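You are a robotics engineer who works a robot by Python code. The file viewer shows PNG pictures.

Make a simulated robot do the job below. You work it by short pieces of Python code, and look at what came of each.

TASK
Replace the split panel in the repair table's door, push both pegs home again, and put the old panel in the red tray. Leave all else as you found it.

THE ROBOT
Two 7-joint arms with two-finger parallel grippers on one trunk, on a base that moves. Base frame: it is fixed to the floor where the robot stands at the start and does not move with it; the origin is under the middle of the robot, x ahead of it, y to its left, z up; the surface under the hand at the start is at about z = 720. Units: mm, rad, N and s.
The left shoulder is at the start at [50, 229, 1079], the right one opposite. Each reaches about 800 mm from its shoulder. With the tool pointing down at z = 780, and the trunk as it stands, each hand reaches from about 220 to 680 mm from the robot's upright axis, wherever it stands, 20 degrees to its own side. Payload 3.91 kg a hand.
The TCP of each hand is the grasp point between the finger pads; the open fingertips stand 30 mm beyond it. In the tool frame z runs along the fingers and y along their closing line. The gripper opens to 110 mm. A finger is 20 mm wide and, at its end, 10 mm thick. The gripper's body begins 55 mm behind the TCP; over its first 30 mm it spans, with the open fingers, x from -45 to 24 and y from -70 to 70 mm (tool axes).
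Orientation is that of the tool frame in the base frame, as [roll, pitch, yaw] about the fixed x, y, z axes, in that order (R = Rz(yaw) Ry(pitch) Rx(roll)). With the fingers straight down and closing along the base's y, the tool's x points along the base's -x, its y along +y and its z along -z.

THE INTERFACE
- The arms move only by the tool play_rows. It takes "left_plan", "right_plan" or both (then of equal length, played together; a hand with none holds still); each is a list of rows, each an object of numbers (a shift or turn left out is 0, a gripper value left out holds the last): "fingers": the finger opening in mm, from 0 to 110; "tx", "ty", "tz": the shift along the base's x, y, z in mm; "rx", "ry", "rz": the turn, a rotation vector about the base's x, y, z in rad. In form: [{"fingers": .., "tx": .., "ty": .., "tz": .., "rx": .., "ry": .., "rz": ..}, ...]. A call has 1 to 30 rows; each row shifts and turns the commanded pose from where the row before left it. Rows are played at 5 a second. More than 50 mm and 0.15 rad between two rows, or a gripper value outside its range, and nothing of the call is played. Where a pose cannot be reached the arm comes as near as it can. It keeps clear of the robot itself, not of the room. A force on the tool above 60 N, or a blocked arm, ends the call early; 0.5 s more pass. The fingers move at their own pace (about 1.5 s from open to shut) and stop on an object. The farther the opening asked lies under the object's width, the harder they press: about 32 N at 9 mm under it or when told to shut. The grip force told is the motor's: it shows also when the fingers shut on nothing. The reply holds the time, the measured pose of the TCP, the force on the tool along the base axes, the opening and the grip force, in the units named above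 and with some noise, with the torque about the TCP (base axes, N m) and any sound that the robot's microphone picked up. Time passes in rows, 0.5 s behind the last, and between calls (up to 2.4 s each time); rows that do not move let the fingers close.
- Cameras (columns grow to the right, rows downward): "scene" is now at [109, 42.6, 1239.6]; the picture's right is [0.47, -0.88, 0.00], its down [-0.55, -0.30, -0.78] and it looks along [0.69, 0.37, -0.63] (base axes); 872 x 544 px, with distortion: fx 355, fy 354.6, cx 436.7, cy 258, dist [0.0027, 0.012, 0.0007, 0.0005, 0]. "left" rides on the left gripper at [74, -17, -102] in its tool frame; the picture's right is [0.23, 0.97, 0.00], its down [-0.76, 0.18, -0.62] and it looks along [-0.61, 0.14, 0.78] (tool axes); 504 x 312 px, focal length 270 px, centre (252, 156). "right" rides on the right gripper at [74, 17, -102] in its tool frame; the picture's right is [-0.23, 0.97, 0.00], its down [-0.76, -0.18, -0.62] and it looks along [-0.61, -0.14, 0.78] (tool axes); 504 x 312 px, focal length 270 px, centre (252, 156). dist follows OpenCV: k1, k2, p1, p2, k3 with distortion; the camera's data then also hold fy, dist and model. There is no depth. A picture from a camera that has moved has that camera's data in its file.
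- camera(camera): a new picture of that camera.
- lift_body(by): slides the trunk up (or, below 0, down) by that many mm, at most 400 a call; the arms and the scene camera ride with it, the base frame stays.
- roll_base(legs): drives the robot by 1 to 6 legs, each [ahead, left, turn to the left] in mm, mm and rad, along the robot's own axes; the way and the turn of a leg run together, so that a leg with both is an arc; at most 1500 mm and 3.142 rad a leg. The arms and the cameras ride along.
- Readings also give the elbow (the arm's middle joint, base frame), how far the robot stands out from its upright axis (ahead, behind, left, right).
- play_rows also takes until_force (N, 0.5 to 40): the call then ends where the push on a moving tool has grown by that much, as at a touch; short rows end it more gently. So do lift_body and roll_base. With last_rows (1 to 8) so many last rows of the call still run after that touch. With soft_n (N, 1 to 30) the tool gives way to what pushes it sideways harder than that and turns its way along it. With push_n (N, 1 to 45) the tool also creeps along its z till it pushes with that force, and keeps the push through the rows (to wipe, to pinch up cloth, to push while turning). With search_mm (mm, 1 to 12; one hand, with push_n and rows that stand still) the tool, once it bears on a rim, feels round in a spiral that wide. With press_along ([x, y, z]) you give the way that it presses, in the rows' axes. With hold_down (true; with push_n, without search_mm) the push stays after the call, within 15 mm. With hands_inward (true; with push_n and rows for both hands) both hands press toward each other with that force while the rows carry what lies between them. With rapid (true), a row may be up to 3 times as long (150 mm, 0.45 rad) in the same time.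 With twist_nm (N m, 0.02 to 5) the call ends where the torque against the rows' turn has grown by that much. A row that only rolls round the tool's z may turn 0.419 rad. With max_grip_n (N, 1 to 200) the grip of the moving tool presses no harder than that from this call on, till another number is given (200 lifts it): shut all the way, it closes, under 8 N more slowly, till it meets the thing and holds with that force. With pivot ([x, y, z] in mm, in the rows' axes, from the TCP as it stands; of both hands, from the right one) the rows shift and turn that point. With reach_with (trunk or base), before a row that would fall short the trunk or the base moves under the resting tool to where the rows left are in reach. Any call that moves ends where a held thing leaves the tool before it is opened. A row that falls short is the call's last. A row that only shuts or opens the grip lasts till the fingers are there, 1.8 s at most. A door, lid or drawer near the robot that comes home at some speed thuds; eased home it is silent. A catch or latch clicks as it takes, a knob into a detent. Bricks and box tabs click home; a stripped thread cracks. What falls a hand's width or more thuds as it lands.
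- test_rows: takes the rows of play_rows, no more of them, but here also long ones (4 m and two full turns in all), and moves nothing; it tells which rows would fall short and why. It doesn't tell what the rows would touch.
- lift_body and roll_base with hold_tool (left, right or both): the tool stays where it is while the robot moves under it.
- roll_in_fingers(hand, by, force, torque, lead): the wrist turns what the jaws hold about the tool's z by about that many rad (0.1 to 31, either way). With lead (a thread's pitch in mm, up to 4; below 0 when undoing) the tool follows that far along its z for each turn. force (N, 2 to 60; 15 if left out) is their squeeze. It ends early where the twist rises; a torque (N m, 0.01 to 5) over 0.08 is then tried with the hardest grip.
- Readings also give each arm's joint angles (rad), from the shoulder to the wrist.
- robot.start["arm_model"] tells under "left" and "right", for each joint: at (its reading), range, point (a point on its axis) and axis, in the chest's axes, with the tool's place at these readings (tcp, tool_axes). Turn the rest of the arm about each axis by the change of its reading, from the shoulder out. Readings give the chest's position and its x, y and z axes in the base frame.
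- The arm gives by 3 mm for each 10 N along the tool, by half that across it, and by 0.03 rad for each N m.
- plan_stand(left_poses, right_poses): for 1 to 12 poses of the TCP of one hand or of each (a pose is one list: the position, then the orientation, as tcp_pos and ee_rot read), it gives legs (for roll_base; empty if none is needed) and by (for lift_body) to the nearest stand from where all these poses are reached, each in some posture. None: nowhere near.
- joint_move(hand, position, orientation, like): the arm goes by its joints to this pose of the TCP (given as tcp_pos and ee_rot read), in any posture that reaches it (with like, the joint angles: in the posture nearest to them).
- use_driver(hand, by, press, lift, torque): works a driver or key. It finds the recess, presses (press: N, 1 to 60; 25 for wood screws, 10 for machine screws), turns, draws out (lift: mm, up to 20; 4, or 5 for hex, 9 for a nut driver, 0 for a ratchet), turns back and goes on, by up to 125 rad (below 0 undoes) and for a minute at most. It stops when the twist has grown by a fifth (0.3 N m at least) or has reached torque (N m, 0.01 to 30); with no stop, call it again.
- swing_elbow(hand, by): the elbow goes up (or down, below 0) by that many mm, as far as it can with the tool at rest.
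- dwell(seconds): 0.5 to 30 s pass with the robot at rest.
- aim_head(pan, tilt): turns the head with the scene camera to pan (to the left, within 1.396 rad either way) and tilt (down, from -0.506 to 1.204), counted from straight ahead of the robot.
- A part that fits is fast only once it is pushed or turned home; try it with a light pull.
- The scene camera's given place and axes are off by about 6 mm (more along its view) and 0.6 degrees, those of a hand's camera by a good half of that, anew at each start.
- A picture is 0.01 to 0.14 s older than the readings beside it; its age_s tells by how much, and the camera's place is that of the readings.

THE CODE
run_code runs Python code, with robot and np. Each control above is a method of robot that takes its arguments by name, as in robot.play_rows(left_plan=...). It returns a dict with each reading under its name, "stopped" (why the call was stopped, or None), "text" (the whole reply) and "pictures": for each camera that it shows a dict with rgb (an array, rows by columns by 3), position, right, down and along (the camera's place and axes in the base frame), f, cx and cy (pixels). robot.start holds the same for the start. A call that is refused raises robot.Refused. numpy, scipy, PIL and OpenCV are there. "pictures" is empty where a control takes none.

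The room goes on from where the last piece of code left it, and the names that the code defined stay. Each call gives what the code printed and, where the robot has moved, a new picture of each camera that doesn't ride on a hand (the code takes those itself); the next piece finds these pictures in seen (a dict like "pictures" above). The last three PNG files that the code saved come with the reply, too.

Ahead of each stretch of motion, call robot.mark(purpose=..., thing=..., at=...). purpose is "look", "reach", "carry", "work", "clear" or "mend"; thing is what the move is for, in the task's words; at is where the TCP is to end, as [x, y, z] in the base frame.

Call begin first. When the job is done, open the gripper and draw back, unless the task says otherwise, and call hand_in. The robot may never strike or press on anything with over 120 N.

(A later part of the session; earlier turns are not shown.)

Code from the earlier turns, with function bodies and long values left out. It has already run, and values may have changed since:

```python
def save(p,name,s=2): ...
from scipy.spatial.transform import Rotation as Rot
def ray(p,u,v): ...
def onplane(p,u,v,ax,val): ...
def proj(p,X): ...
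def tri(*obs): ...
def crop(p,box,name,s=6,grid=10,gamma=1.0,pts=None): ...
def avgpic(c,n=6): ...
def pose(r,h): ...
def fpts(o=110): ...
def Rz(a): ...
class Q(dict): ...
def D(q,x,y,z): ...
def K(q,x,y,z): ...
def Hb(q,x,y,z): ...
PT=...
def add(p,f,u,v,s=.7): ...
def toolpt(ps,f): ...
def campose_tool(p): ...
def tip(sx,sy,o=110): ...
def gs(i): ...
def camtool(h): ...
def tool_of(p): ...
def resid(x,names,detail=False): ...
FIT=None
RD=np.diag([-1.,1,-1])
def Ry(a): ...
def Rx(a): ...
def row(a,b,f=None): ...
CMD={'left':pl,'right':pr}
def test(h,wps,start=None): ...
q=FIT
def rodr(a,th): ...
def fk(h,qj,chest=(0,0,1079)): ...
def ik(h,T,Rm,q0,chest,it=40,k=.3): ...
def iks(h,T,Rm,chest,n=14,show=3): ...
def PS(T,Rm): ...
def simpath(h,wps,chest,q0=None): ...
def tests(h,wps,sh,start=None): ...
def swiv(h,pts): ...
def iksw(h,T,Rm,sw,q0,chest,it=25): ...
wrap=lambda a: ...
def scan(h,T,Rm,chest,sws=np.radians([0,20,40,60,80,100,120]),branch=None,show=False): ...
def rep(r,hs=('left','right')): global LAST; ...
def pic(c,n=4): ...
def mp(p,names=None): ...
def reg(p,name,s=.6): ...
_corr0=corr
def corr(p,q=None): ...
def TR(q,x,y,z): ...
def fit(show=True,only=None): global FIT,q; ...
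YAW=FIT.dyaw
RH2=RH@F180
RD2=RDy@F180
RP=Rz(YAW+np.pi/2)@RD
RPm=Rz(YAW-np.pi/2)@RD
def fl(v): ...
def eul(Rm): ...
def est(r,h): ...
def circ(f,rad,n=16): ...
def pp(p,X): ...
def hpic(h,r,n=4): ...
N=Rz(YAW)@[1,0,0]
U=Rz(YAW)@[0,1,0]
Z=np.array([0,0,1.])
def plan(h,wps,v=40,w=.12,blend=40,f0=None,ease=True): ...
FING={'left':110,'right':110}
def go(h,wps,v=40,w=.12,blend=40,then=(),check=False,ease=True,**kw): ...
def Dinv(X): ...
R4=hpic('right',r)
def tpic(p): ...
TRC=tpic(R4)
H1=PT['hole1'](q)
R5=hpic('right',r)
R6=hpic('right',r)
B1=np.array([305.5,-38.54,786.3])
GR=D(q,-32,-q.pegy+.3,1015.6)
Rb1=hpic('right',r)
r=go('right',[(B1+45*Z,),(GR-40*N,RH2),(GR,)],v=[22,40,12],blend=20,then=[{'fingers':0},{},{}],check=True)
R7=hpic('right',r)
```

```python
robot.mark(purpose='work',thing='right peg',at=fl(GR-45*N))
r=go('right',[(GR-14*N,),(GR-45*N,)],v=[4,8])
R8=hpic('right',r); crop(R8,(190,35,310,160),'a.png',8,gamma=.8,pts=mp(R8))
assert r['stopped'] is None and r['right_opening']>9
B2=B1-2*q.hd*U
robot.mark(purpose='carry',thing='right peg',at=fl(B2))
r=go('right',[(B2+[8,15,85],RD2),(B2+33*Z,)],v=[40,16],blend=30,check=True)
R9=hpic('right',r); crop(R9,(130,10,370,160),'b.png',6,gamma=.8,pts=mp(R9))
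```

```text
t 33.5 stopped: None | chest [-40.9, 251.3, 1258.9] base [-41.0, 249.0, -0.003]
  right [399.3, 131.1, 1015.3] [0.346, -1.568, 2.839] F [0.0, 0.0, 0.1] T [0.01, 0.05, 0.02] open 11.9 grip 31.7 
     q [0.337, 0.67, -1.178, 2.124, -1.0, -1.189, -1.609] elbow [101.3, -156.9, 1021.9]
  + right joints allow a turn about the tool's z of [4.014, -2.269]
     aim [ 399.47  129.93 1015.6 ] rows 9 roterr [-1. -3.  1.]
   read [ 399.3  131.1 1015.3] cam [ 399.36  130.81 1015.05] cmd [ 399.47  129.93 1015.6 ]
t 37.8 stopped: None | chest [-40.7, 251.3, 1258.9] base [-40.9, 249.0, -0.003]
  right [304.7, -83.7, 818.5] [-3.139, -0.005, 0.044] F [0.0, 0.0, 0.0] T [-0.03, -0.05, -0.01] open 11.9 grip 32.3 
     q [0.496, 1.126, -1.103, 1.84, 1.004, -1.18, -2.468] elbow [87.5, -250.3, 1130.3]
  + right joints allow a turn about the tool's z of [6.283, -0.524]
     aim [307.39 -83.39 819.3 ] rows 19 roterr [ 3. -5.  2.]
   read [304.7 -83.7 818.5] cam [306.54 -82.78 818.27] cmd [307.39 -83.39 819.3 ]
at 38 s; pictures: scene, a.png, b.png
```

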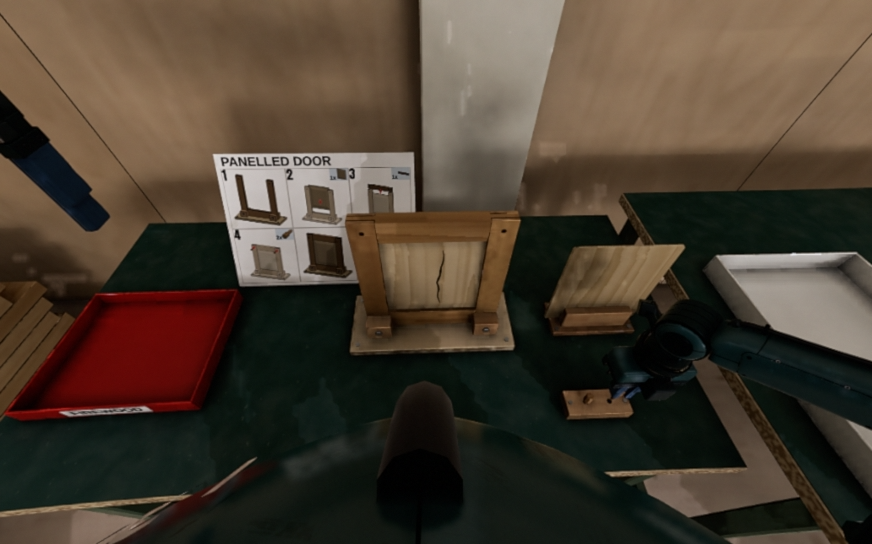

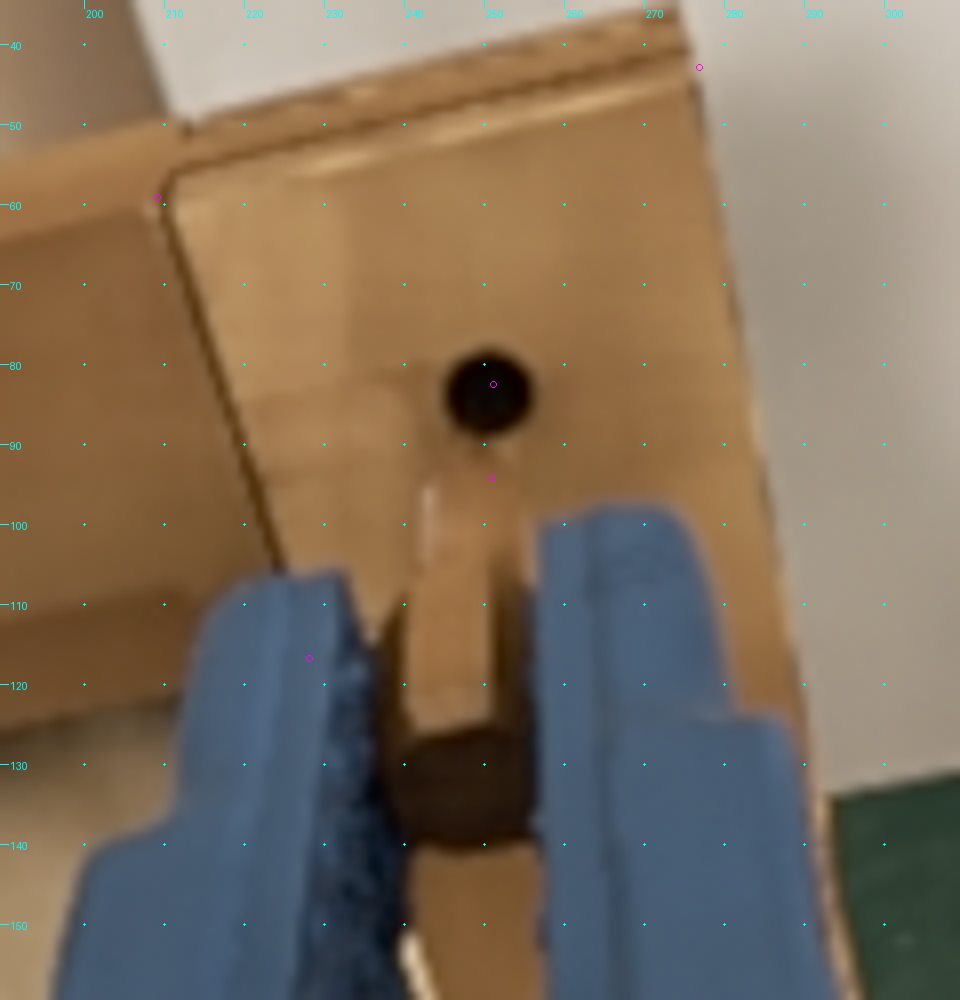

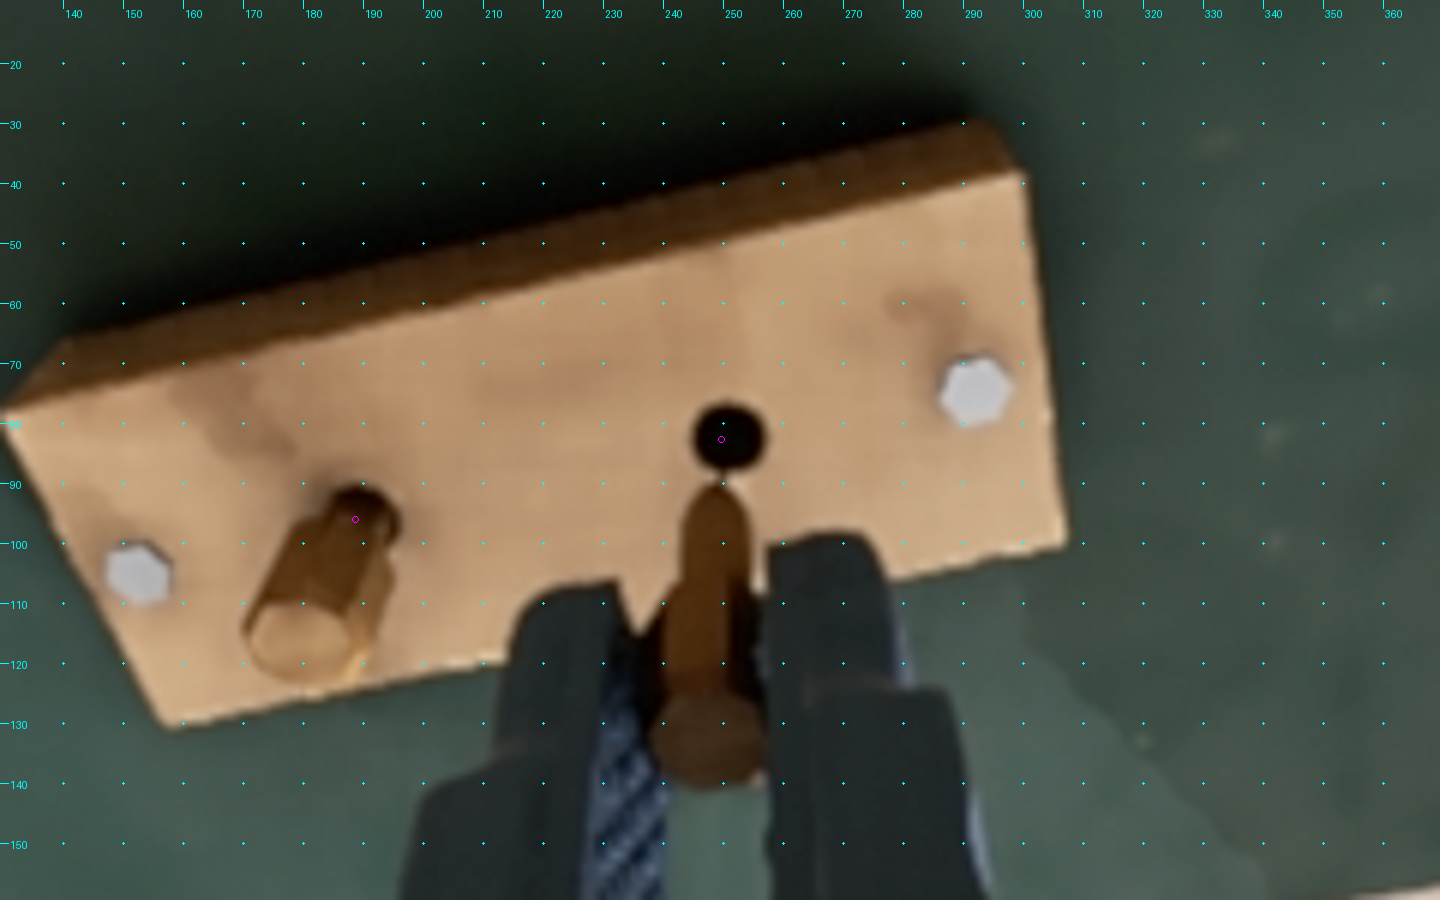

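```python
reg(R8,'R8',.5); add(R8,'holeR',250.6,83.6,.3); add(R8,'topFR',276.3,43.7,.7); add(R8,'topIR',210,60,.7)
def sync(h,r,aim,axis):
    # after a touch the commanded pose lies on the row's line
    t=(pose(r,h)[0]+tool_of(pic(h,1))[0])/2; CMD[h]=(aim+axis*((t-aim)@axis),CMD[h][1]); return CMD[h][0].copy()
B2=B2+[.7,-.9,0]
r=go('right',[(B2+20*Z,),(B2-3*Z,)],v=5,until_force=4,ease=False)
if r['stopped']: B2=sync('right',r,B2,Z)
else: B2=CMD['right'][0].copy()
print(B2); assert B2[2]<790
robot.mark(purpose='clear',thing='right peg',at=fl(B2+35*Z))
r=robot.play_rows(right_plan=[{'fingers':17},{'fingers':28}]); FING['right']=28
Rb2=hpic('right',r); crop(Rb2,(150,60,310,170),'b.png',6,gamma=.7)
GRAIL=D(q,q.T/2,0,1035); print(GRAIL)
robot.mark(purpose='reach',thing='top rail of the door',at=fl(GRAIL))
r=go('right',[(B2+45*Z,),(D(q,-55,-60,1085),RP,46),(GRAIL+52*Z,)],v=[22,40,30],blend=30,check=True)
R10=hpic('right',r); crop(R10,(100,0,400,200),'a.png',5,gamma=.8,pts=list(mp(R10))+list(pp(R10,[D(q,x,y,q.H) for x in (0,q.T) for y in range(-60,90,15)])))
```

```text
t 40.1 stopped: stopped in row 8 (right hand): the force on the tool changed by as much as was asked; the commanded pose now lies on the row's line, as far along as the tool got | chest [-40.9, 251.5, 1258.9] base [-40.9, 249.0, -0.003]
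  right [306.3, -85.6, 786.6] [-3.14, -0.007, 0.044] F [0.6, -0.7, 1.9] T [0.02, 0.0, -0.01] open 11.9 grip 32.4 
     q [0.468, 1.072, -1.124, 1.742, 0.969, -1.119, -2.494] elbow [92.1, -239.4, 1115.2]
  + right joints allow a turn about the tool's z of [6.283, -0.524]
  + stopped in row 8 (right hand) the force on the tool changed by as much as was asked; the commanded pose now lies on the row's line, as far along as the tool got
     aim [308.09 -84.29 783.3 ] rows 8 roterr [ 2. -7.  2.]
[308.09 -84.29 786.34]
   read [306.2 -85.7 786.5] cam [306.46 -86.2  786.03] cmd [308.09 -84.29 786.34]
[ 483.19  245.74 1035.  ]
t 45.2 stopped: None | chest [-40.1, 251.4, 1259.1] base [-41.0, 249.0, -0.003]
  right [484.4, 245.8, 1086.6] [3.136, -0.004, -1.526] F [-0.3, -0.5, 0.2] T [0.0, -0.01, 0.02] open 46.3 grip 0.2 
     q [1.475, 0.129, -1.353, 1.189, 1.407, -1.731, -0.579] elbow [314.2, 1.0, 1236.6]
  + right joints allow a turn about the tool's z of [3.665, -2.443]
     aim [ 483.19  245.74 1087.  ] rows 20 roterr [-4.  5.  3.]
   read [ 484.4  245.8 1086.6] cam [ 484.46  244.95 1086.02] cmd [ 483.19  245.74 1087.  ]
at 45 s; pictures: scene, b.png, a.png
```

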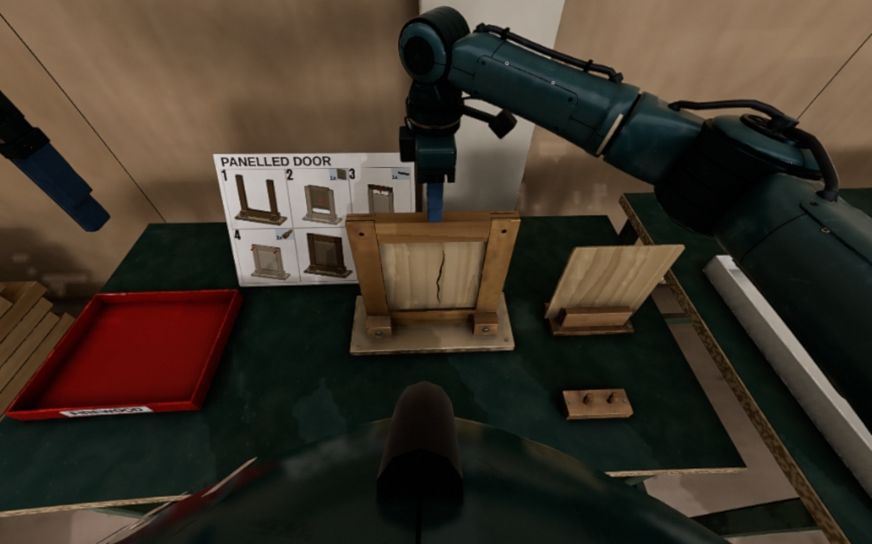

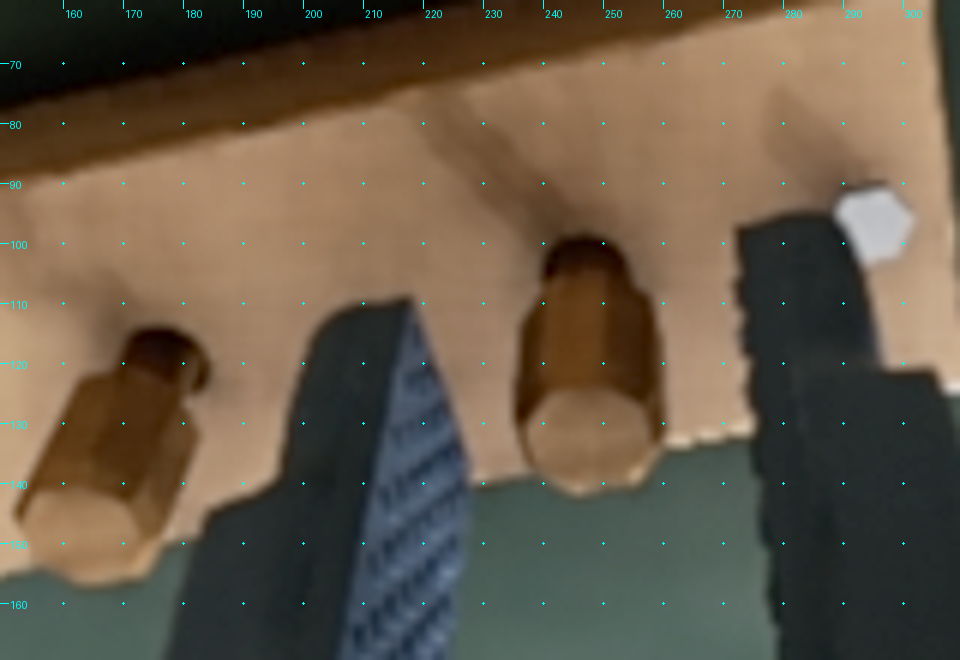

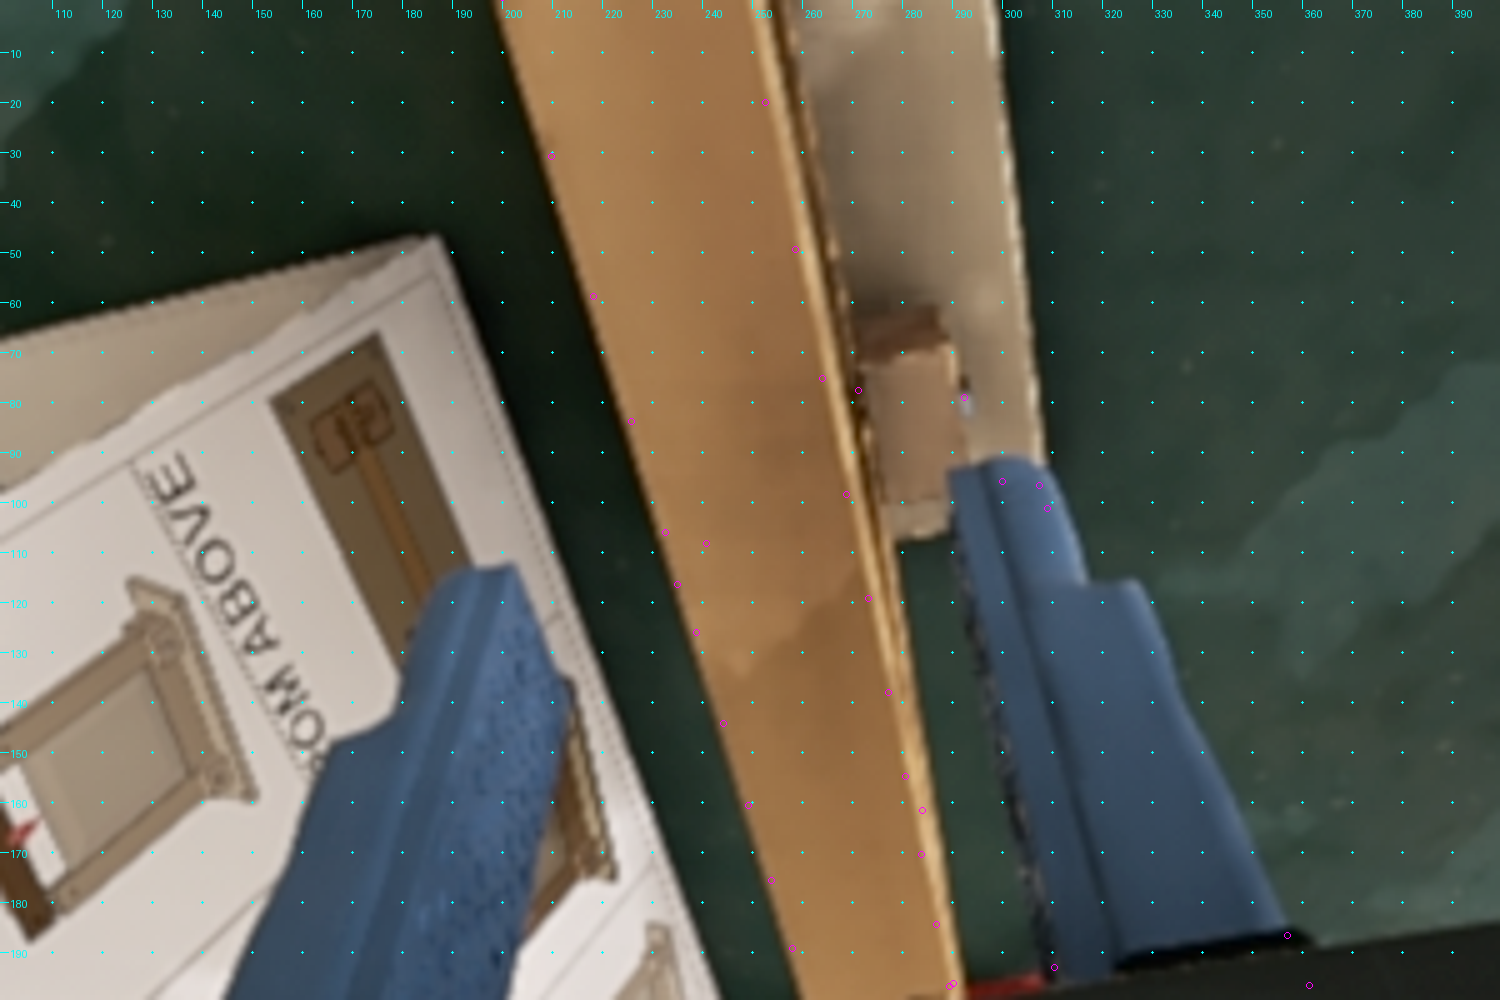

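```python
def meas(h,r,p=None):
    p=p or pic(h,1); t,Rm=pose(r,h); tc,Rc=tool_of(p)
    return (p['tcp'] if 'tcp' in p else (t+tc)/2), Rot.from_matrix([Rm,Rc]).mean().as_matrix()
CMD['right']=meas('right',r,R10)
r=go('right',[(GRAIL,RP,38)],v=16,then=[{'fingers':0},{},{}])
R11=hpic('right',r); MRAIL=meas('right',r,R11); print(Dinv(MRAIL[0]))
S2=pic('scene'); crop(S2,(335,180,535,300),'b.png',6,gamma=.7,pts=mp(S2))
crop(R11,(100,0,400,200),'a.png',4,gamma=.8)
```

```text
t 47.7 stopped: None | chest [-40.9, 252.2, 1260.2] base [-40.9, 249.0, -0.003]
  right [482.7, 247.8, 1037.3] [-3.133, 0.001, -1.534] F [8.6, 1.1, -0.1] T [-0.02, -0.02, 0.05] open 23.5 grip 31.8 
     q [1.389, 0.141, -1.386, 1.215, 1.339, -1.648, -0.564] elbow [311.2, -2.5, 1205.8]
  + left_mean force [0.02, 0.02, -0.03]
  + right_mean force [8.03, 1.41, -0.04]
  + right joints allow a turn about the tool's z of [3.665, -2.443]
     aim [ 483.19  245.74 1035.  ] rows 8 roterr [ 1. -9. -5.]
   read [ 482.7  247.8 1037.3] cam [ 483.36  246.59 1037.57] cmd [ 483.19  245.74 1035.  ]
[  11.42    1.46 1037.43]
at 48 s; pictures: scene, b.png, a.png
```

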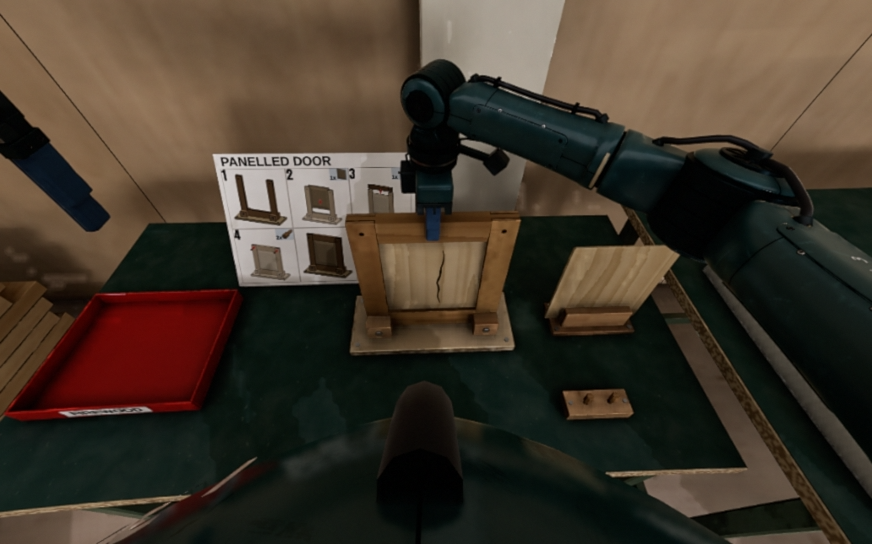

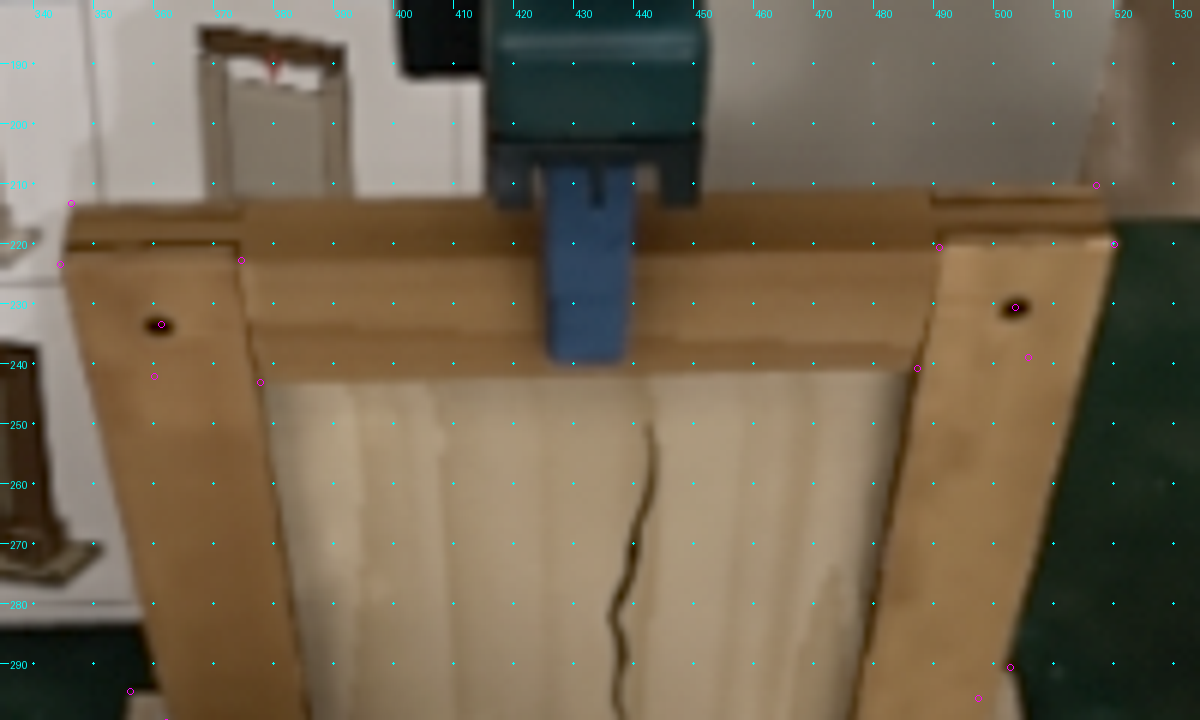

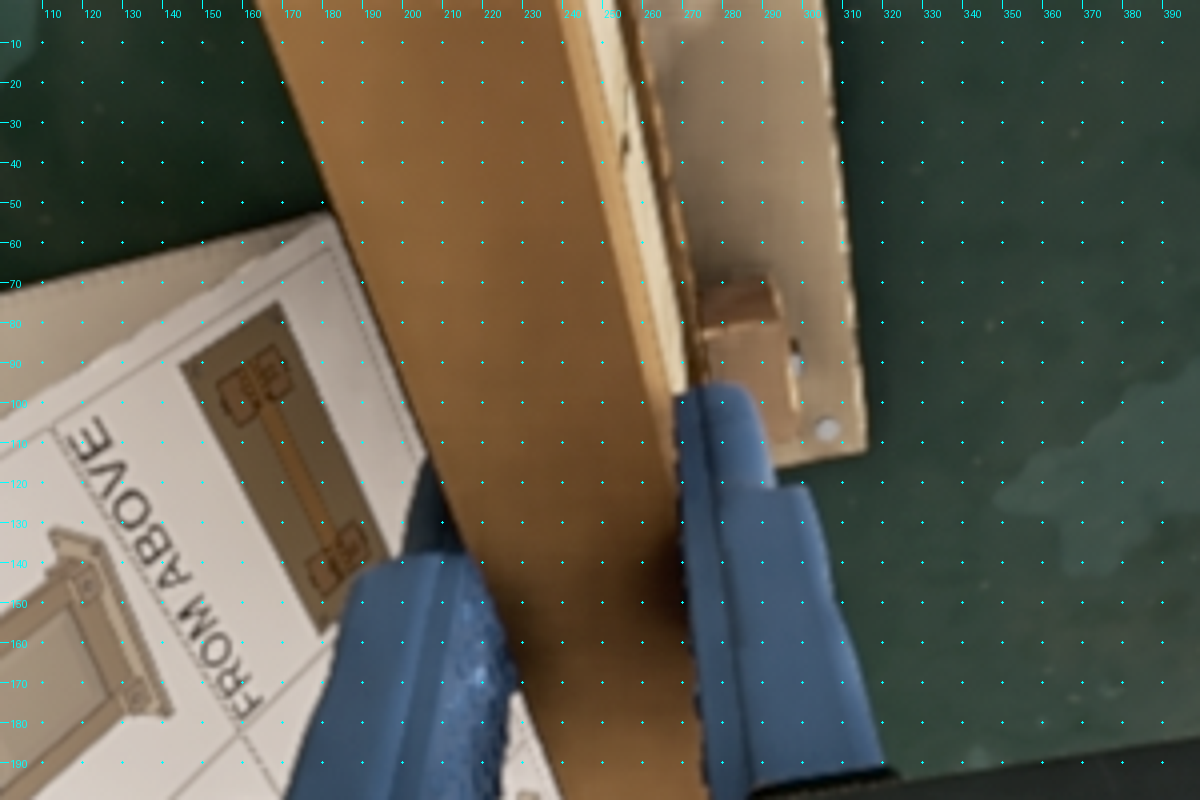

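```python
m10=(R10['tcp'],Rot.from_matrix([Rot.from_euler('xyz',[3.136,-0.004,-1.526]).as_matrix(),tool_of(R10)[1]]).mean().as_matrix())
CMD['right']=(GRAIL-(m10[0]-(GRAIL+52*Z)), RP@m10[1].T@RP)
GRAIL=GRAIL+0.4*N+[0,.4,.7]
robot.mark(purpose='work',thing='top rail of the door',at=fl(GRAIL+62*Z))
r=go('right',[(GRAIL+3*Z,RP),(GRAIL+20*Z,),(GRAIL+62*Z,)],v=[4,7,10],blend=1)
R12=hpic('right',r); crop(R12,(100,0,400,200),'a.png',4,gamma=.8)
S3=pic('scene'); crop(S3,(325,160,545,300),'b.png',6,gamma=.7,pts=mp(S3))
```

```text
t 49.8 stopped: None | chest [-41.2, 250.6, 1260.7] base [-40.9, 249.0, -0.003]
  right [483.5, 246.9, 1099.4] [3.141, -0.003, -1.532] F [-0.2, -0.9, -1.5] T [-0.01, 0.01, 0.01] open 23.5 grip 31.0 
     q [1.496, 0.127, -1.346, 1.194, 1.419, -1.745, -0.565] elbow [321.7, 0.1, 1239.8]
  + right joints allow a turn about the tool's z of [3.665, -2.443]
     aim [ 483.59  246.16 1097.7 ] rows 9 roterr [-3.  0. -3.]
   read [ 483.5  246.9 1099.4] cam [ 484.39  246.18 1099.25] cmd [ 483.59  246.16 1097.7 ]
at 50 s; pictures: scene, a.png, b.png
```

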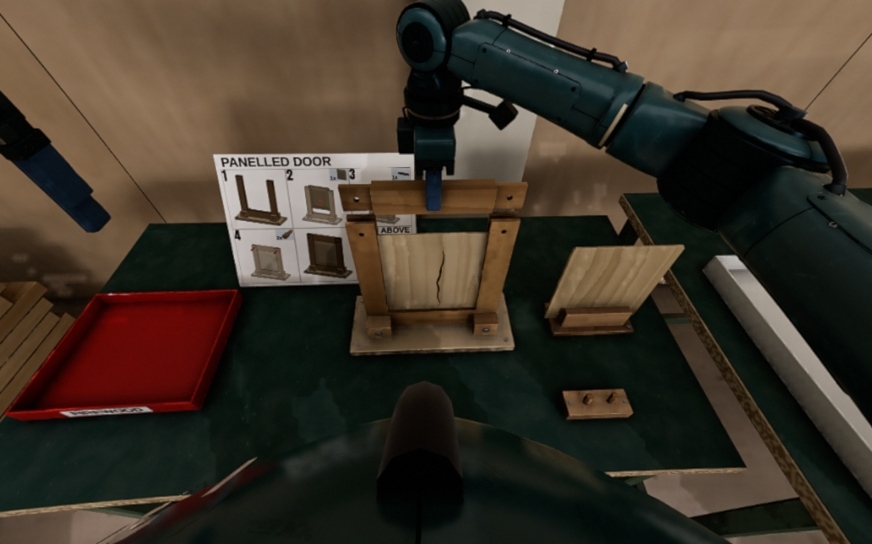

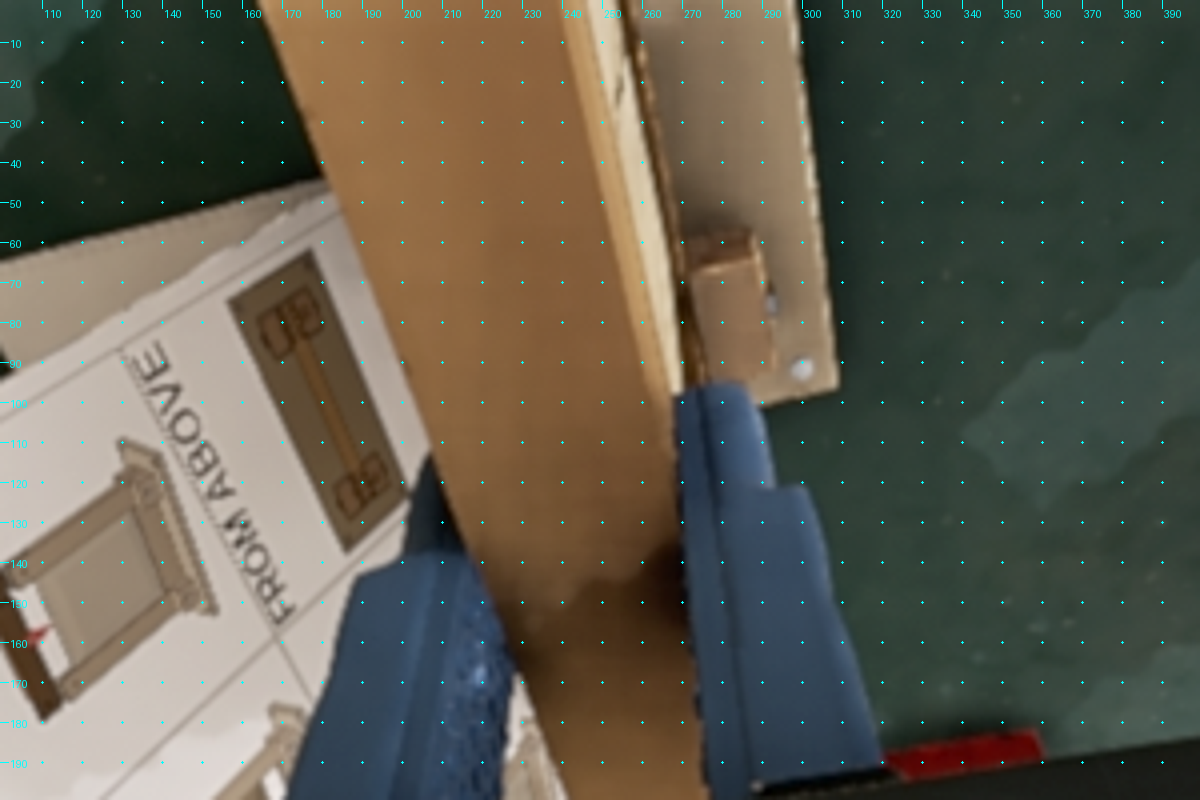

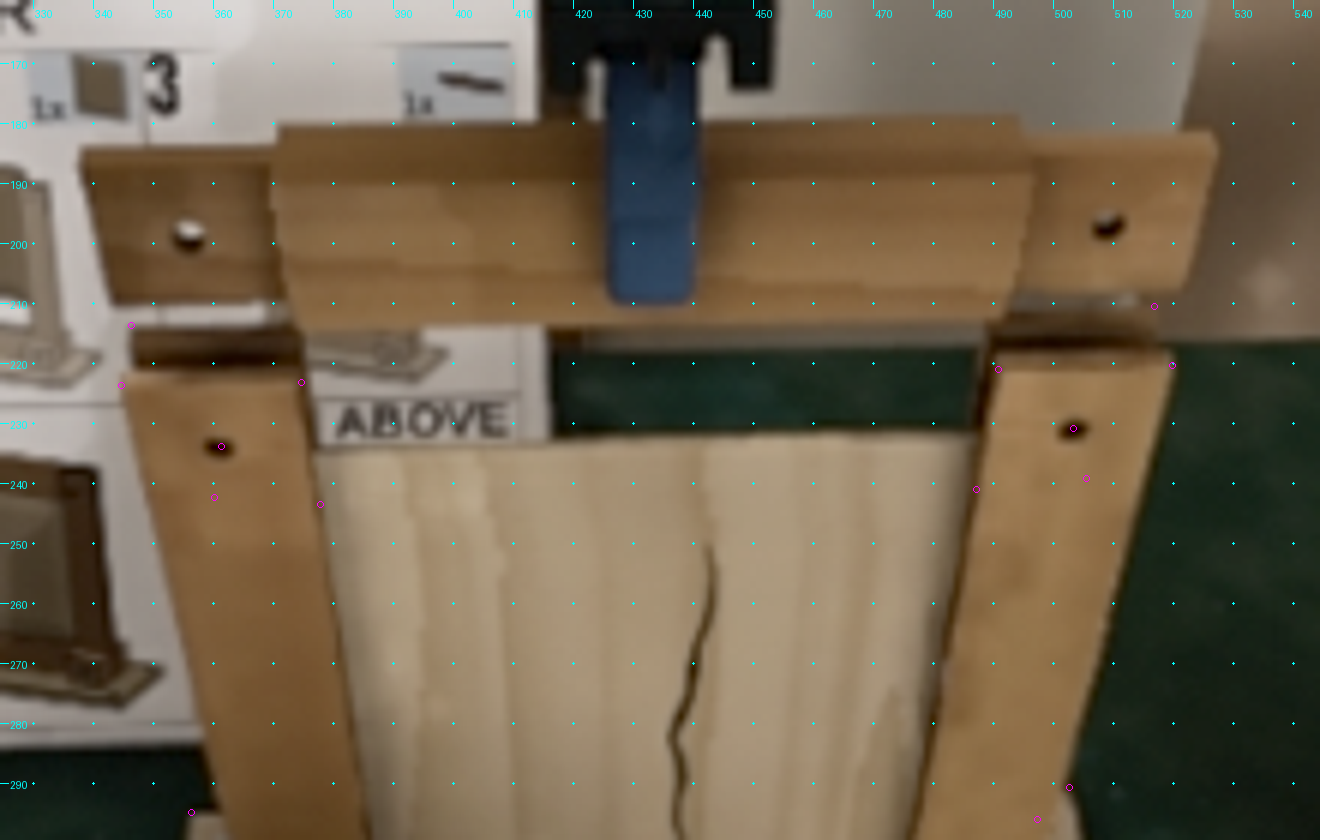

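```python
TRAIL=np.array([325,205,765.])
robot.mark(purpose='carry',thing='top rail of the door',at=fl(TRAIL))
r=go('right',[([372,232,1092],),(TRAIL+12*Z,)],v=38,blend=55,check=True)
r=go('right',[(TRAIL-6*Z,)],v=3,until_force=3,ease=False)
if r['stopped']: TRAIL=sync('right',r,TRAIL,Z)
print(TRAIL)
R13=hpic('right',r); crop(R13,(100,0,400,200),'a.png',4,gamma=.8)
print('old panel top',onplane(corr(S3),430.5,232.6,0,487))
```

```text
t 52.9 stopped: None | chest [-42.3, 250.3, 1257.6] base [-40.9, 249.0, -0.003]
  right [324.6, 205.1, 779.4] [3.141, -0.003, -1.53] F [0.1, 0.3, -1.2] T [-0.02, 0.0, 0.02] open 23.5 grip 31.9 
     q [0.923, 0.346, -1.7, 1.541, 0.939, -1.244, -0.265] elbow [246.2, -62.6, 1076.4]
  + right joints allow a turn about the tool's z of [4.014, -2.967]
     aim [325. 205. 777.] rows 13 roterr [-3.  0. -1.]
t 54.7 stopped: stopped in row 6 (right hand): the force on the tool changed by as much as was asked; the commanded pose now lies on the row's line, as far along as the tool got | chest [-42.4, 250.4, 1257.6] base [-41.0, 249.0, -0.003]
  right [323.1, 205.1, 764.1] [-3.141, -0.006, -1.529] F [0.3, -0.1, 1.0] T [-0.25, 0.01, -0.07] open 23.5 grip 32.2 
     q [0.901, 0.325, -1.707, 1.489, 0.927, -1.22, -0.281] elbow [240.8, -58.1, 1067.2]
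  + right joints allow a turn about the tool's z of [4.014, -2.967]
  + stopped in row 6 (right hand) the force on the tool changed by as much as was asked; the commanded pose now lies on the row's line, as far along as the tool got
     aim [325. 205. 759.] rows 6 roterr [-6. -1. -0.]
[325.   205.   763.76]
   read [323.1 205.1 764.1] cam [324.05 205.22 763.43] cmd [325.   205.   763.76]
old panel top [ 487.    250.11 1000.84]
at 55 s; pictures: scene, a.png
```

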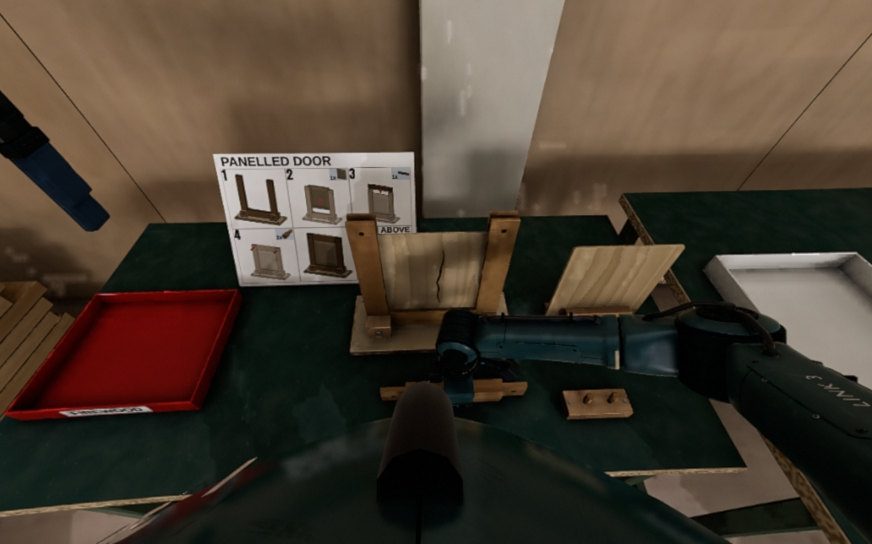

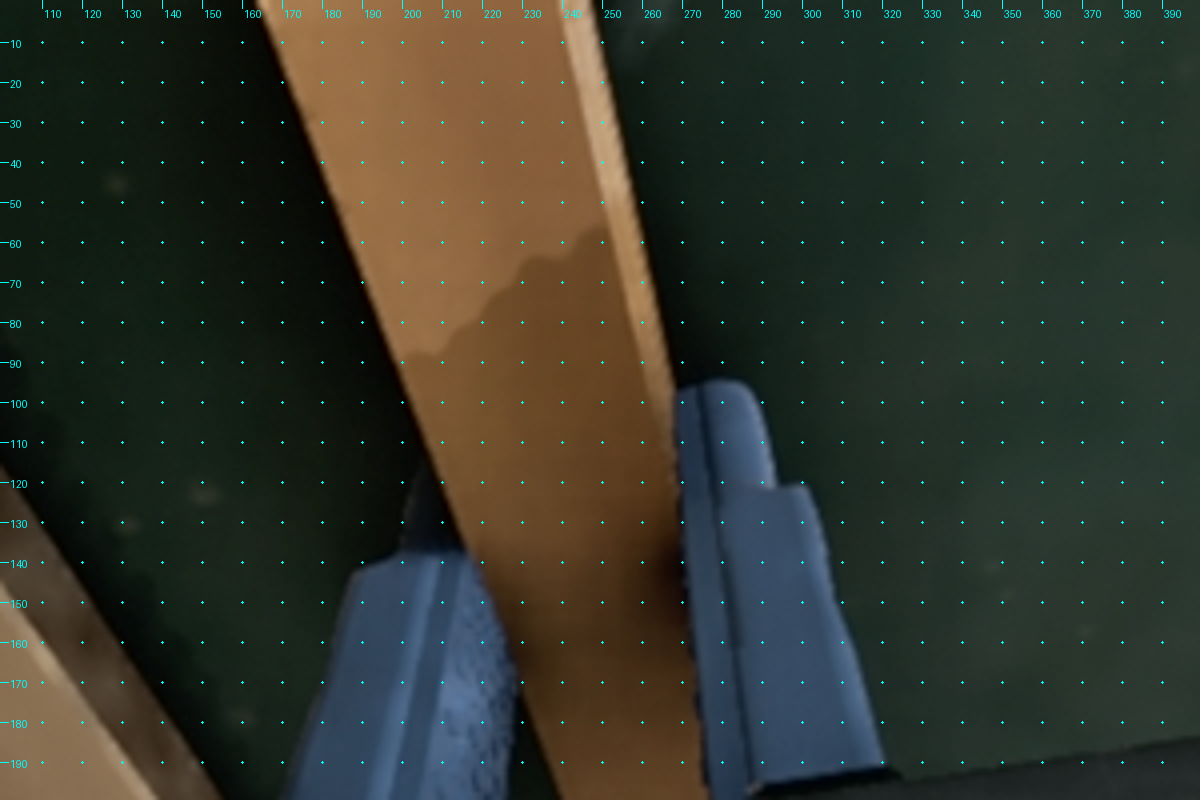

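```python
robot.mark(purpose='clear',thing='top rail of the door',at=fl(TRAIL+50*Z))
r=robot.play_rows(right_plan=[{'fingers':29},{'fingers':42}]); FING['right']=42
R14=hpic('right',r); S4=pic('scene'); MT=meas('right',r,R14)
GN=K(q,2,25,q.kz1-15); print(GN)
robot.mark(purpose='reach',thing='new panel',at=fl(GN))
r=go('right',[(TRAIL+60*Z,),(GN+[-50,5,62],None,36),(GN+60*Z,None,30)],v=[22,40,25],blend=25,check=True)
R15=hpic('right',r); crop(R15,(100,0,400,200),'a.png',5,gamma=.8,pts=list(mp(R15))+list(pp(R15,[K(q,x+q.klean,y,q.kz1) for x in (-q.kt/2,q.kt/2) for y in range(-30,100,15)])))
CH=np.array(r['chest position'])
q0=np.array(r['left_joint angles']); GO=D(q,12,0,1000.5)
for RR,g7 in ((RPm,-.49),(RP,2.6)):
    q1,ok,el=iksw('left',GO+65*Z,RR,np.radians(95),[1.6,.12,-1.6,1.18,1.6,-1.6,g7],CH); print(q1,ok)
    for s in np.linspace(0,1,9):
        t,Rm,pts,_=fk('left',q0+(q1-q0)*s,CH); print('   tip',(t+30*Rm[:,2]).round(),'wrist',pts[5].round(),'elbow',pts[3].round())
```

```text
read [323.2 205.1 764.1] cam [324.03 205.19 763.4 ] cmd [325.   205.   763.76]
[499.94 -78.39 938.88]
t 59.0 stopped: None | chest [-42.2, 250.4, 1257.9] base [-41.0, 249.0, -0.003]
  right [497.1, -79.9, 998.3] [3.141, -0.003, -1.529] F [0.9, 0.3, 0.3] T [0.05, 0.03, 0.0] open 30.3 grip 0.0 
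     q [1.342, 0.848, -1.435, 1.328, 1.431, -1.503, -1.138] elbow [223.3, -199.5, 1209.8]
  + right joints allow a turn about the tool's z of [4.189, -1.745]
     aim [499.94 -78.39 998.88] rows 16 roterr [-3.  0. -0.]
   read [497.1 -79.9 998.3] cam [498.23 -80.37 997.25] cmd [499.94 -78.39 998.88]
[ 1.61  0.12 -1.65  1.17  1.64 -1.52 -0.48] True
   tip [ 301.  601. 1187.] wrist [ 301.  601. 1407.] elbow [  44.  755. 1396.]
   tip [ 315.  639. 1158.] wrist [ 302.  686. 1373.] elbow [  21.  782. 1327.]
   tip [ 338.  642. 1111.] wrist [ 319.  730. 1312.] elbow [  30.  789. 1254.]
   tip [ 370.  603. 1063.] wrist [ 359.  724. 1246.] elbow [  68.  777. 1191.]
   tip [ 406.  529. 1029.] wrist [ 414.  667. 1200.] elbow [ 128.  745. 1152.]
   tip [ 434.  438. 1013.] wrist [ 466.  572. 1184.] elbow [ 196.  698. 1142.]
   tip [ 450.  351. 1011.] wrist [ 497.  459. 1197.] elbow [ 258.  638. 1164.]
   tip [ 462.  285. 1017.] wrist [ 501.  345. 1225.] elbow [ 301.  569. 1210.]
   tip [ 484.  246. 1036.] wrist [ 484.  246. 1256.] elbow [ 318.  496. 1270.]
[ 1.61  0.12 -1.65  1.17  1.64 -1.52  2.67] True
   tip [ 301.  601. 1187.] wrist [ 301.  601. 1407.] elbow [  44.  755. 1396.]
   tip [ 315.  639. 1159.] wrist [ 302.  686. 1373.] elbow [  21.  782. 1327.]
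   tip [ 338.  642. 1111.] wrist [ 319.  730. 1312.] elbow [  30.  789. 1254.]
   tip [ 370.  602. 1063.] wrist [ 359.  724. 1246.] elbow [  68.  777. 1191.]
   tip [ 406.  529. 1029.] wrist [ 414.  667. 1200.] elbow [ 128.  745. 1152.]
   tip [ 434.  438. 1013.] wrist [ 466.  572. 1185.] elbow [ 196.  698. 1142.]
   tip [ 450.  351. 1011.] wrist [ 497.  459. 1197.] elbow [ 258.  638. 1164.]
   tip [ 462.  285. 1017.] wrist [ 501.  345. 1225.] elbow [ 301.  569. 1210.]
   tip [ 484.  246. 1036.] wrist [ 484.  246. 1256.] elbow [ 318.  496. 1270.]
at 59 s; pictures: scene, a.png
```

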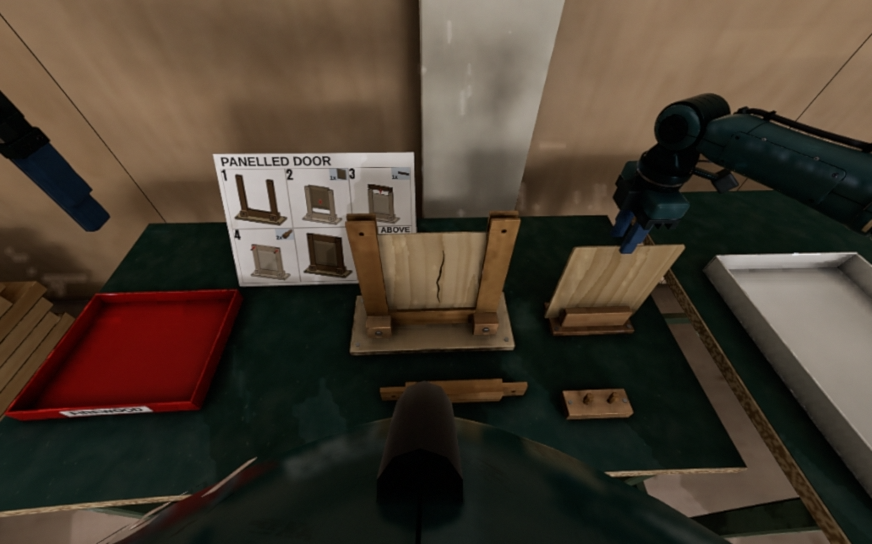

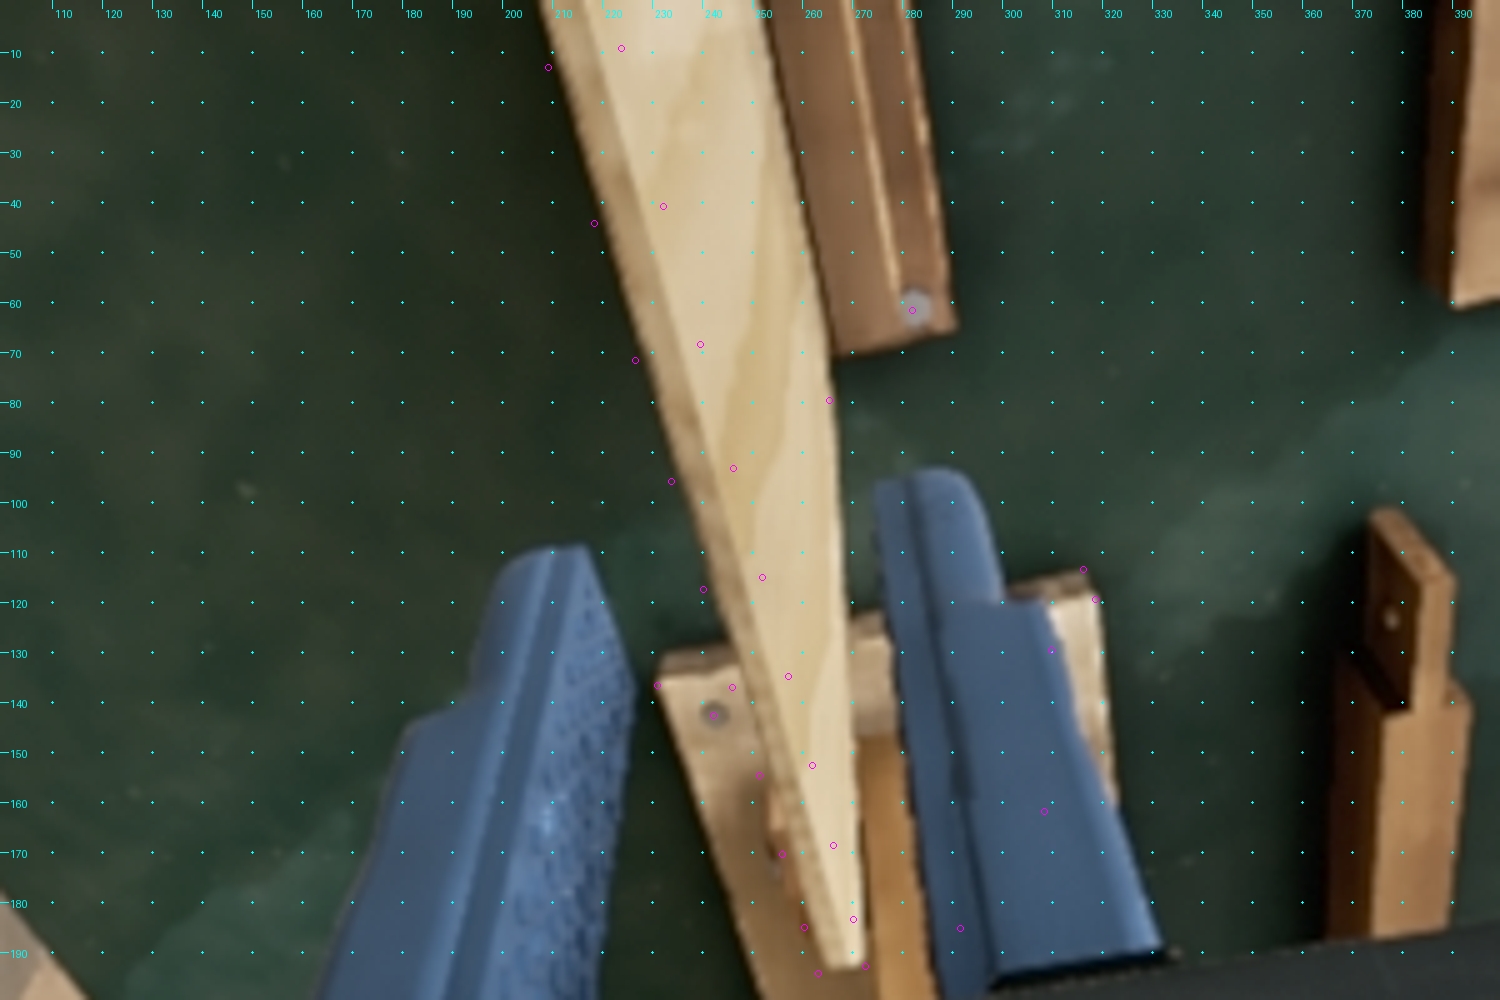

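```python
TL0=GO+[-15,35,165]
q1,ok,el=iksw('left',TL0,RPm,np.radians(100),[1.6,.12,-1.6,1.18,1.6,-1.6,-.5],CH); print(q1,ok)
for s in np.linspace(0,1,9):
    t,Rm,pts,_=fk('left',q0+(q1-q0)*s,CH); print('   tip',(t+30*Rm[:,2]).round(),'wrist',pts[5].round(),'elbow',pts[3].round())
RT=lambda th:Rz(YAW+np.pi/2)@Ry(-(np.pi/2-th))@Rz(-np.pi/2)@RD
for dz in (0,-60,-120,-180):
    print(dz,[scan('left',T,RT(th),CH+[0,0,dz],branch=-1) for T,th in [([420,745,820],.45),([420,725,800],.5)]])
print(scan('left',[420,700,1090],RT(np.pi/2),CH,branch=-1,show=True))
```

```text
[ 1.84  0.23 -1.66  1.29  1.83 -1.62 -0.47] True
   tip [ 301.  601. 1187.] wrist [ 301.  601. 1407.] elbow [  44.  755. 1396.]
   tip [ 311.  634. 1168.] wrist [ 297.  680. 1383.] elbow [  19.  781. 1332.]
   tip [ 330.  633. 1135.] wrist [ 311.  723. 1335.] elbow [  27.  789. 1263.]
   tip [ 362.  595. 1104.] wrist [ 350.  718. 1286.] elbow [  66.  780. 1207.]
   tip [ 398.  528. 1087.] wrist [ 404.  668. 1257.] elbow [ 127.  754. 1176.]
   tip [ 425.  447. 1087.] wrist [ 454.  583. 1258.] elbow [ 196.  713. 1177.]
   tip [ 441.  370. 1097.] wrist [ 484.  479. 1283.] elbow [ 256.  660. 1210.]
   tip [ 451.  312. 1112.] wrist [ 487.  373. 1320.] elbow [ 295.  598. 1267.]
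   tip [ 469.  281. 1136.] wrist [ 468.  281. 1356.] elbow [ 304.  532. 1337.]
0 [array([0.49, 0.54, 0.43, 0.37, 0.36, 0.39, 0.48]), array([0.47, 0.54, 0.44, 0.39, 0.39, 0.43, 0.52])]
-60 [array([0.48, 0.42, 0.29, 0.21, 0.2 , 0.26, 0.37]), array([0.47, 0.41, 0.29, 0.22, 0.22, 0.29, 0.41])]
-120 [array([0.48, 0.31, 0.17, 0.09, 0.08, 0.16, 0.29]), array([0.47, 0.29, 0.16, 0.09, 0.1 , 0.18, 0.32])]
-180 [array([ 0.41,  0.21,  0.06, -0.02, -0.02,  0.07,  0.23]), array([ 0.38,  0.18,  0.04, -0.03, -0.01,  0.09,  0.26])]
    0 [ 0.81  0.37  0.33  1.53  0.   -2.4  -0.45] -0.39 [ 228.  597. 1073.]
    20 [ 0.75  0.6   0.1   1.53  0.49 -2.34 -0.11] -0.33 [ 196.  656. 1085.]
    40 [ 0.76  0.84 -0.16  1.53  0.9  -2.18  0.13] -0.17 [ 166.  707. 1119.]
    60 [ 0.89  1.06 -0.53  1.53  1.21 -1.97  0.27] 0.04 [ 144.  745. 1171.]
    80 [ 1.32  1.22 -1.18  1.53  1.48 -1.73  0.33] 0.28 [ 130.  764. 1235.]
    100 [ 2.01  1.2  -2.08  1.53  1.73 -1.48  0.32] 0.48 [ 127.  763. 1303.]
    120 [ 2.39  1.03 -2.68  1.53  1.99 -1.25  0.25] -0.11 [ 135.  741. 1367.]
[-0.39 -0.33 -0.17  0.04  0.28  0.48 -0.11]
at 59 s; pictures: none, as the robot has not moved
```

```python
robot.mark(purpose='reach',thing='split panel',at=fl(GO))
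r=robot.joint_move(hand='left',position=fl(TL0),orientation=eul(RPm),like=fl(q1)); rep(r,('left',)); CMD['left']=(TL0,RPm)
assert not r['stopped']
L2=hpic('left',r)
crop(L2,(150,0,350,200),'a.png',6,gamma=.7,pts=list(mp(L2))+list(pp(L2,[D(q,x,y,1000.5) for x in (9.5,14.5) for y in range(-90,100,15)])))
```

```text
t 63.3 stopped: None | chest [-42.4, 250.3, 1257.7] base [-41.0, 249.0, -0.003]
  left [468.3, 279.6, 1166.1] [-3.14, -0.002, 1.61] F [-0.6, 0.8, 0.9] T [-0.01, -0.01, -0.03] open 109.9 grip 0.2 
     q [1.796, 0.237, -1.597, 1.295, 1.775, -1.658, -0.464] elbow [309.2, 530.7, 1326.5]
   read [ 468.3  279.6 1166.1] cam [ 468.64  280.6  1164.55] cmd [ 468.67  280.76 1165.5 ]
at 63 s; pictures: scene, a.png
```

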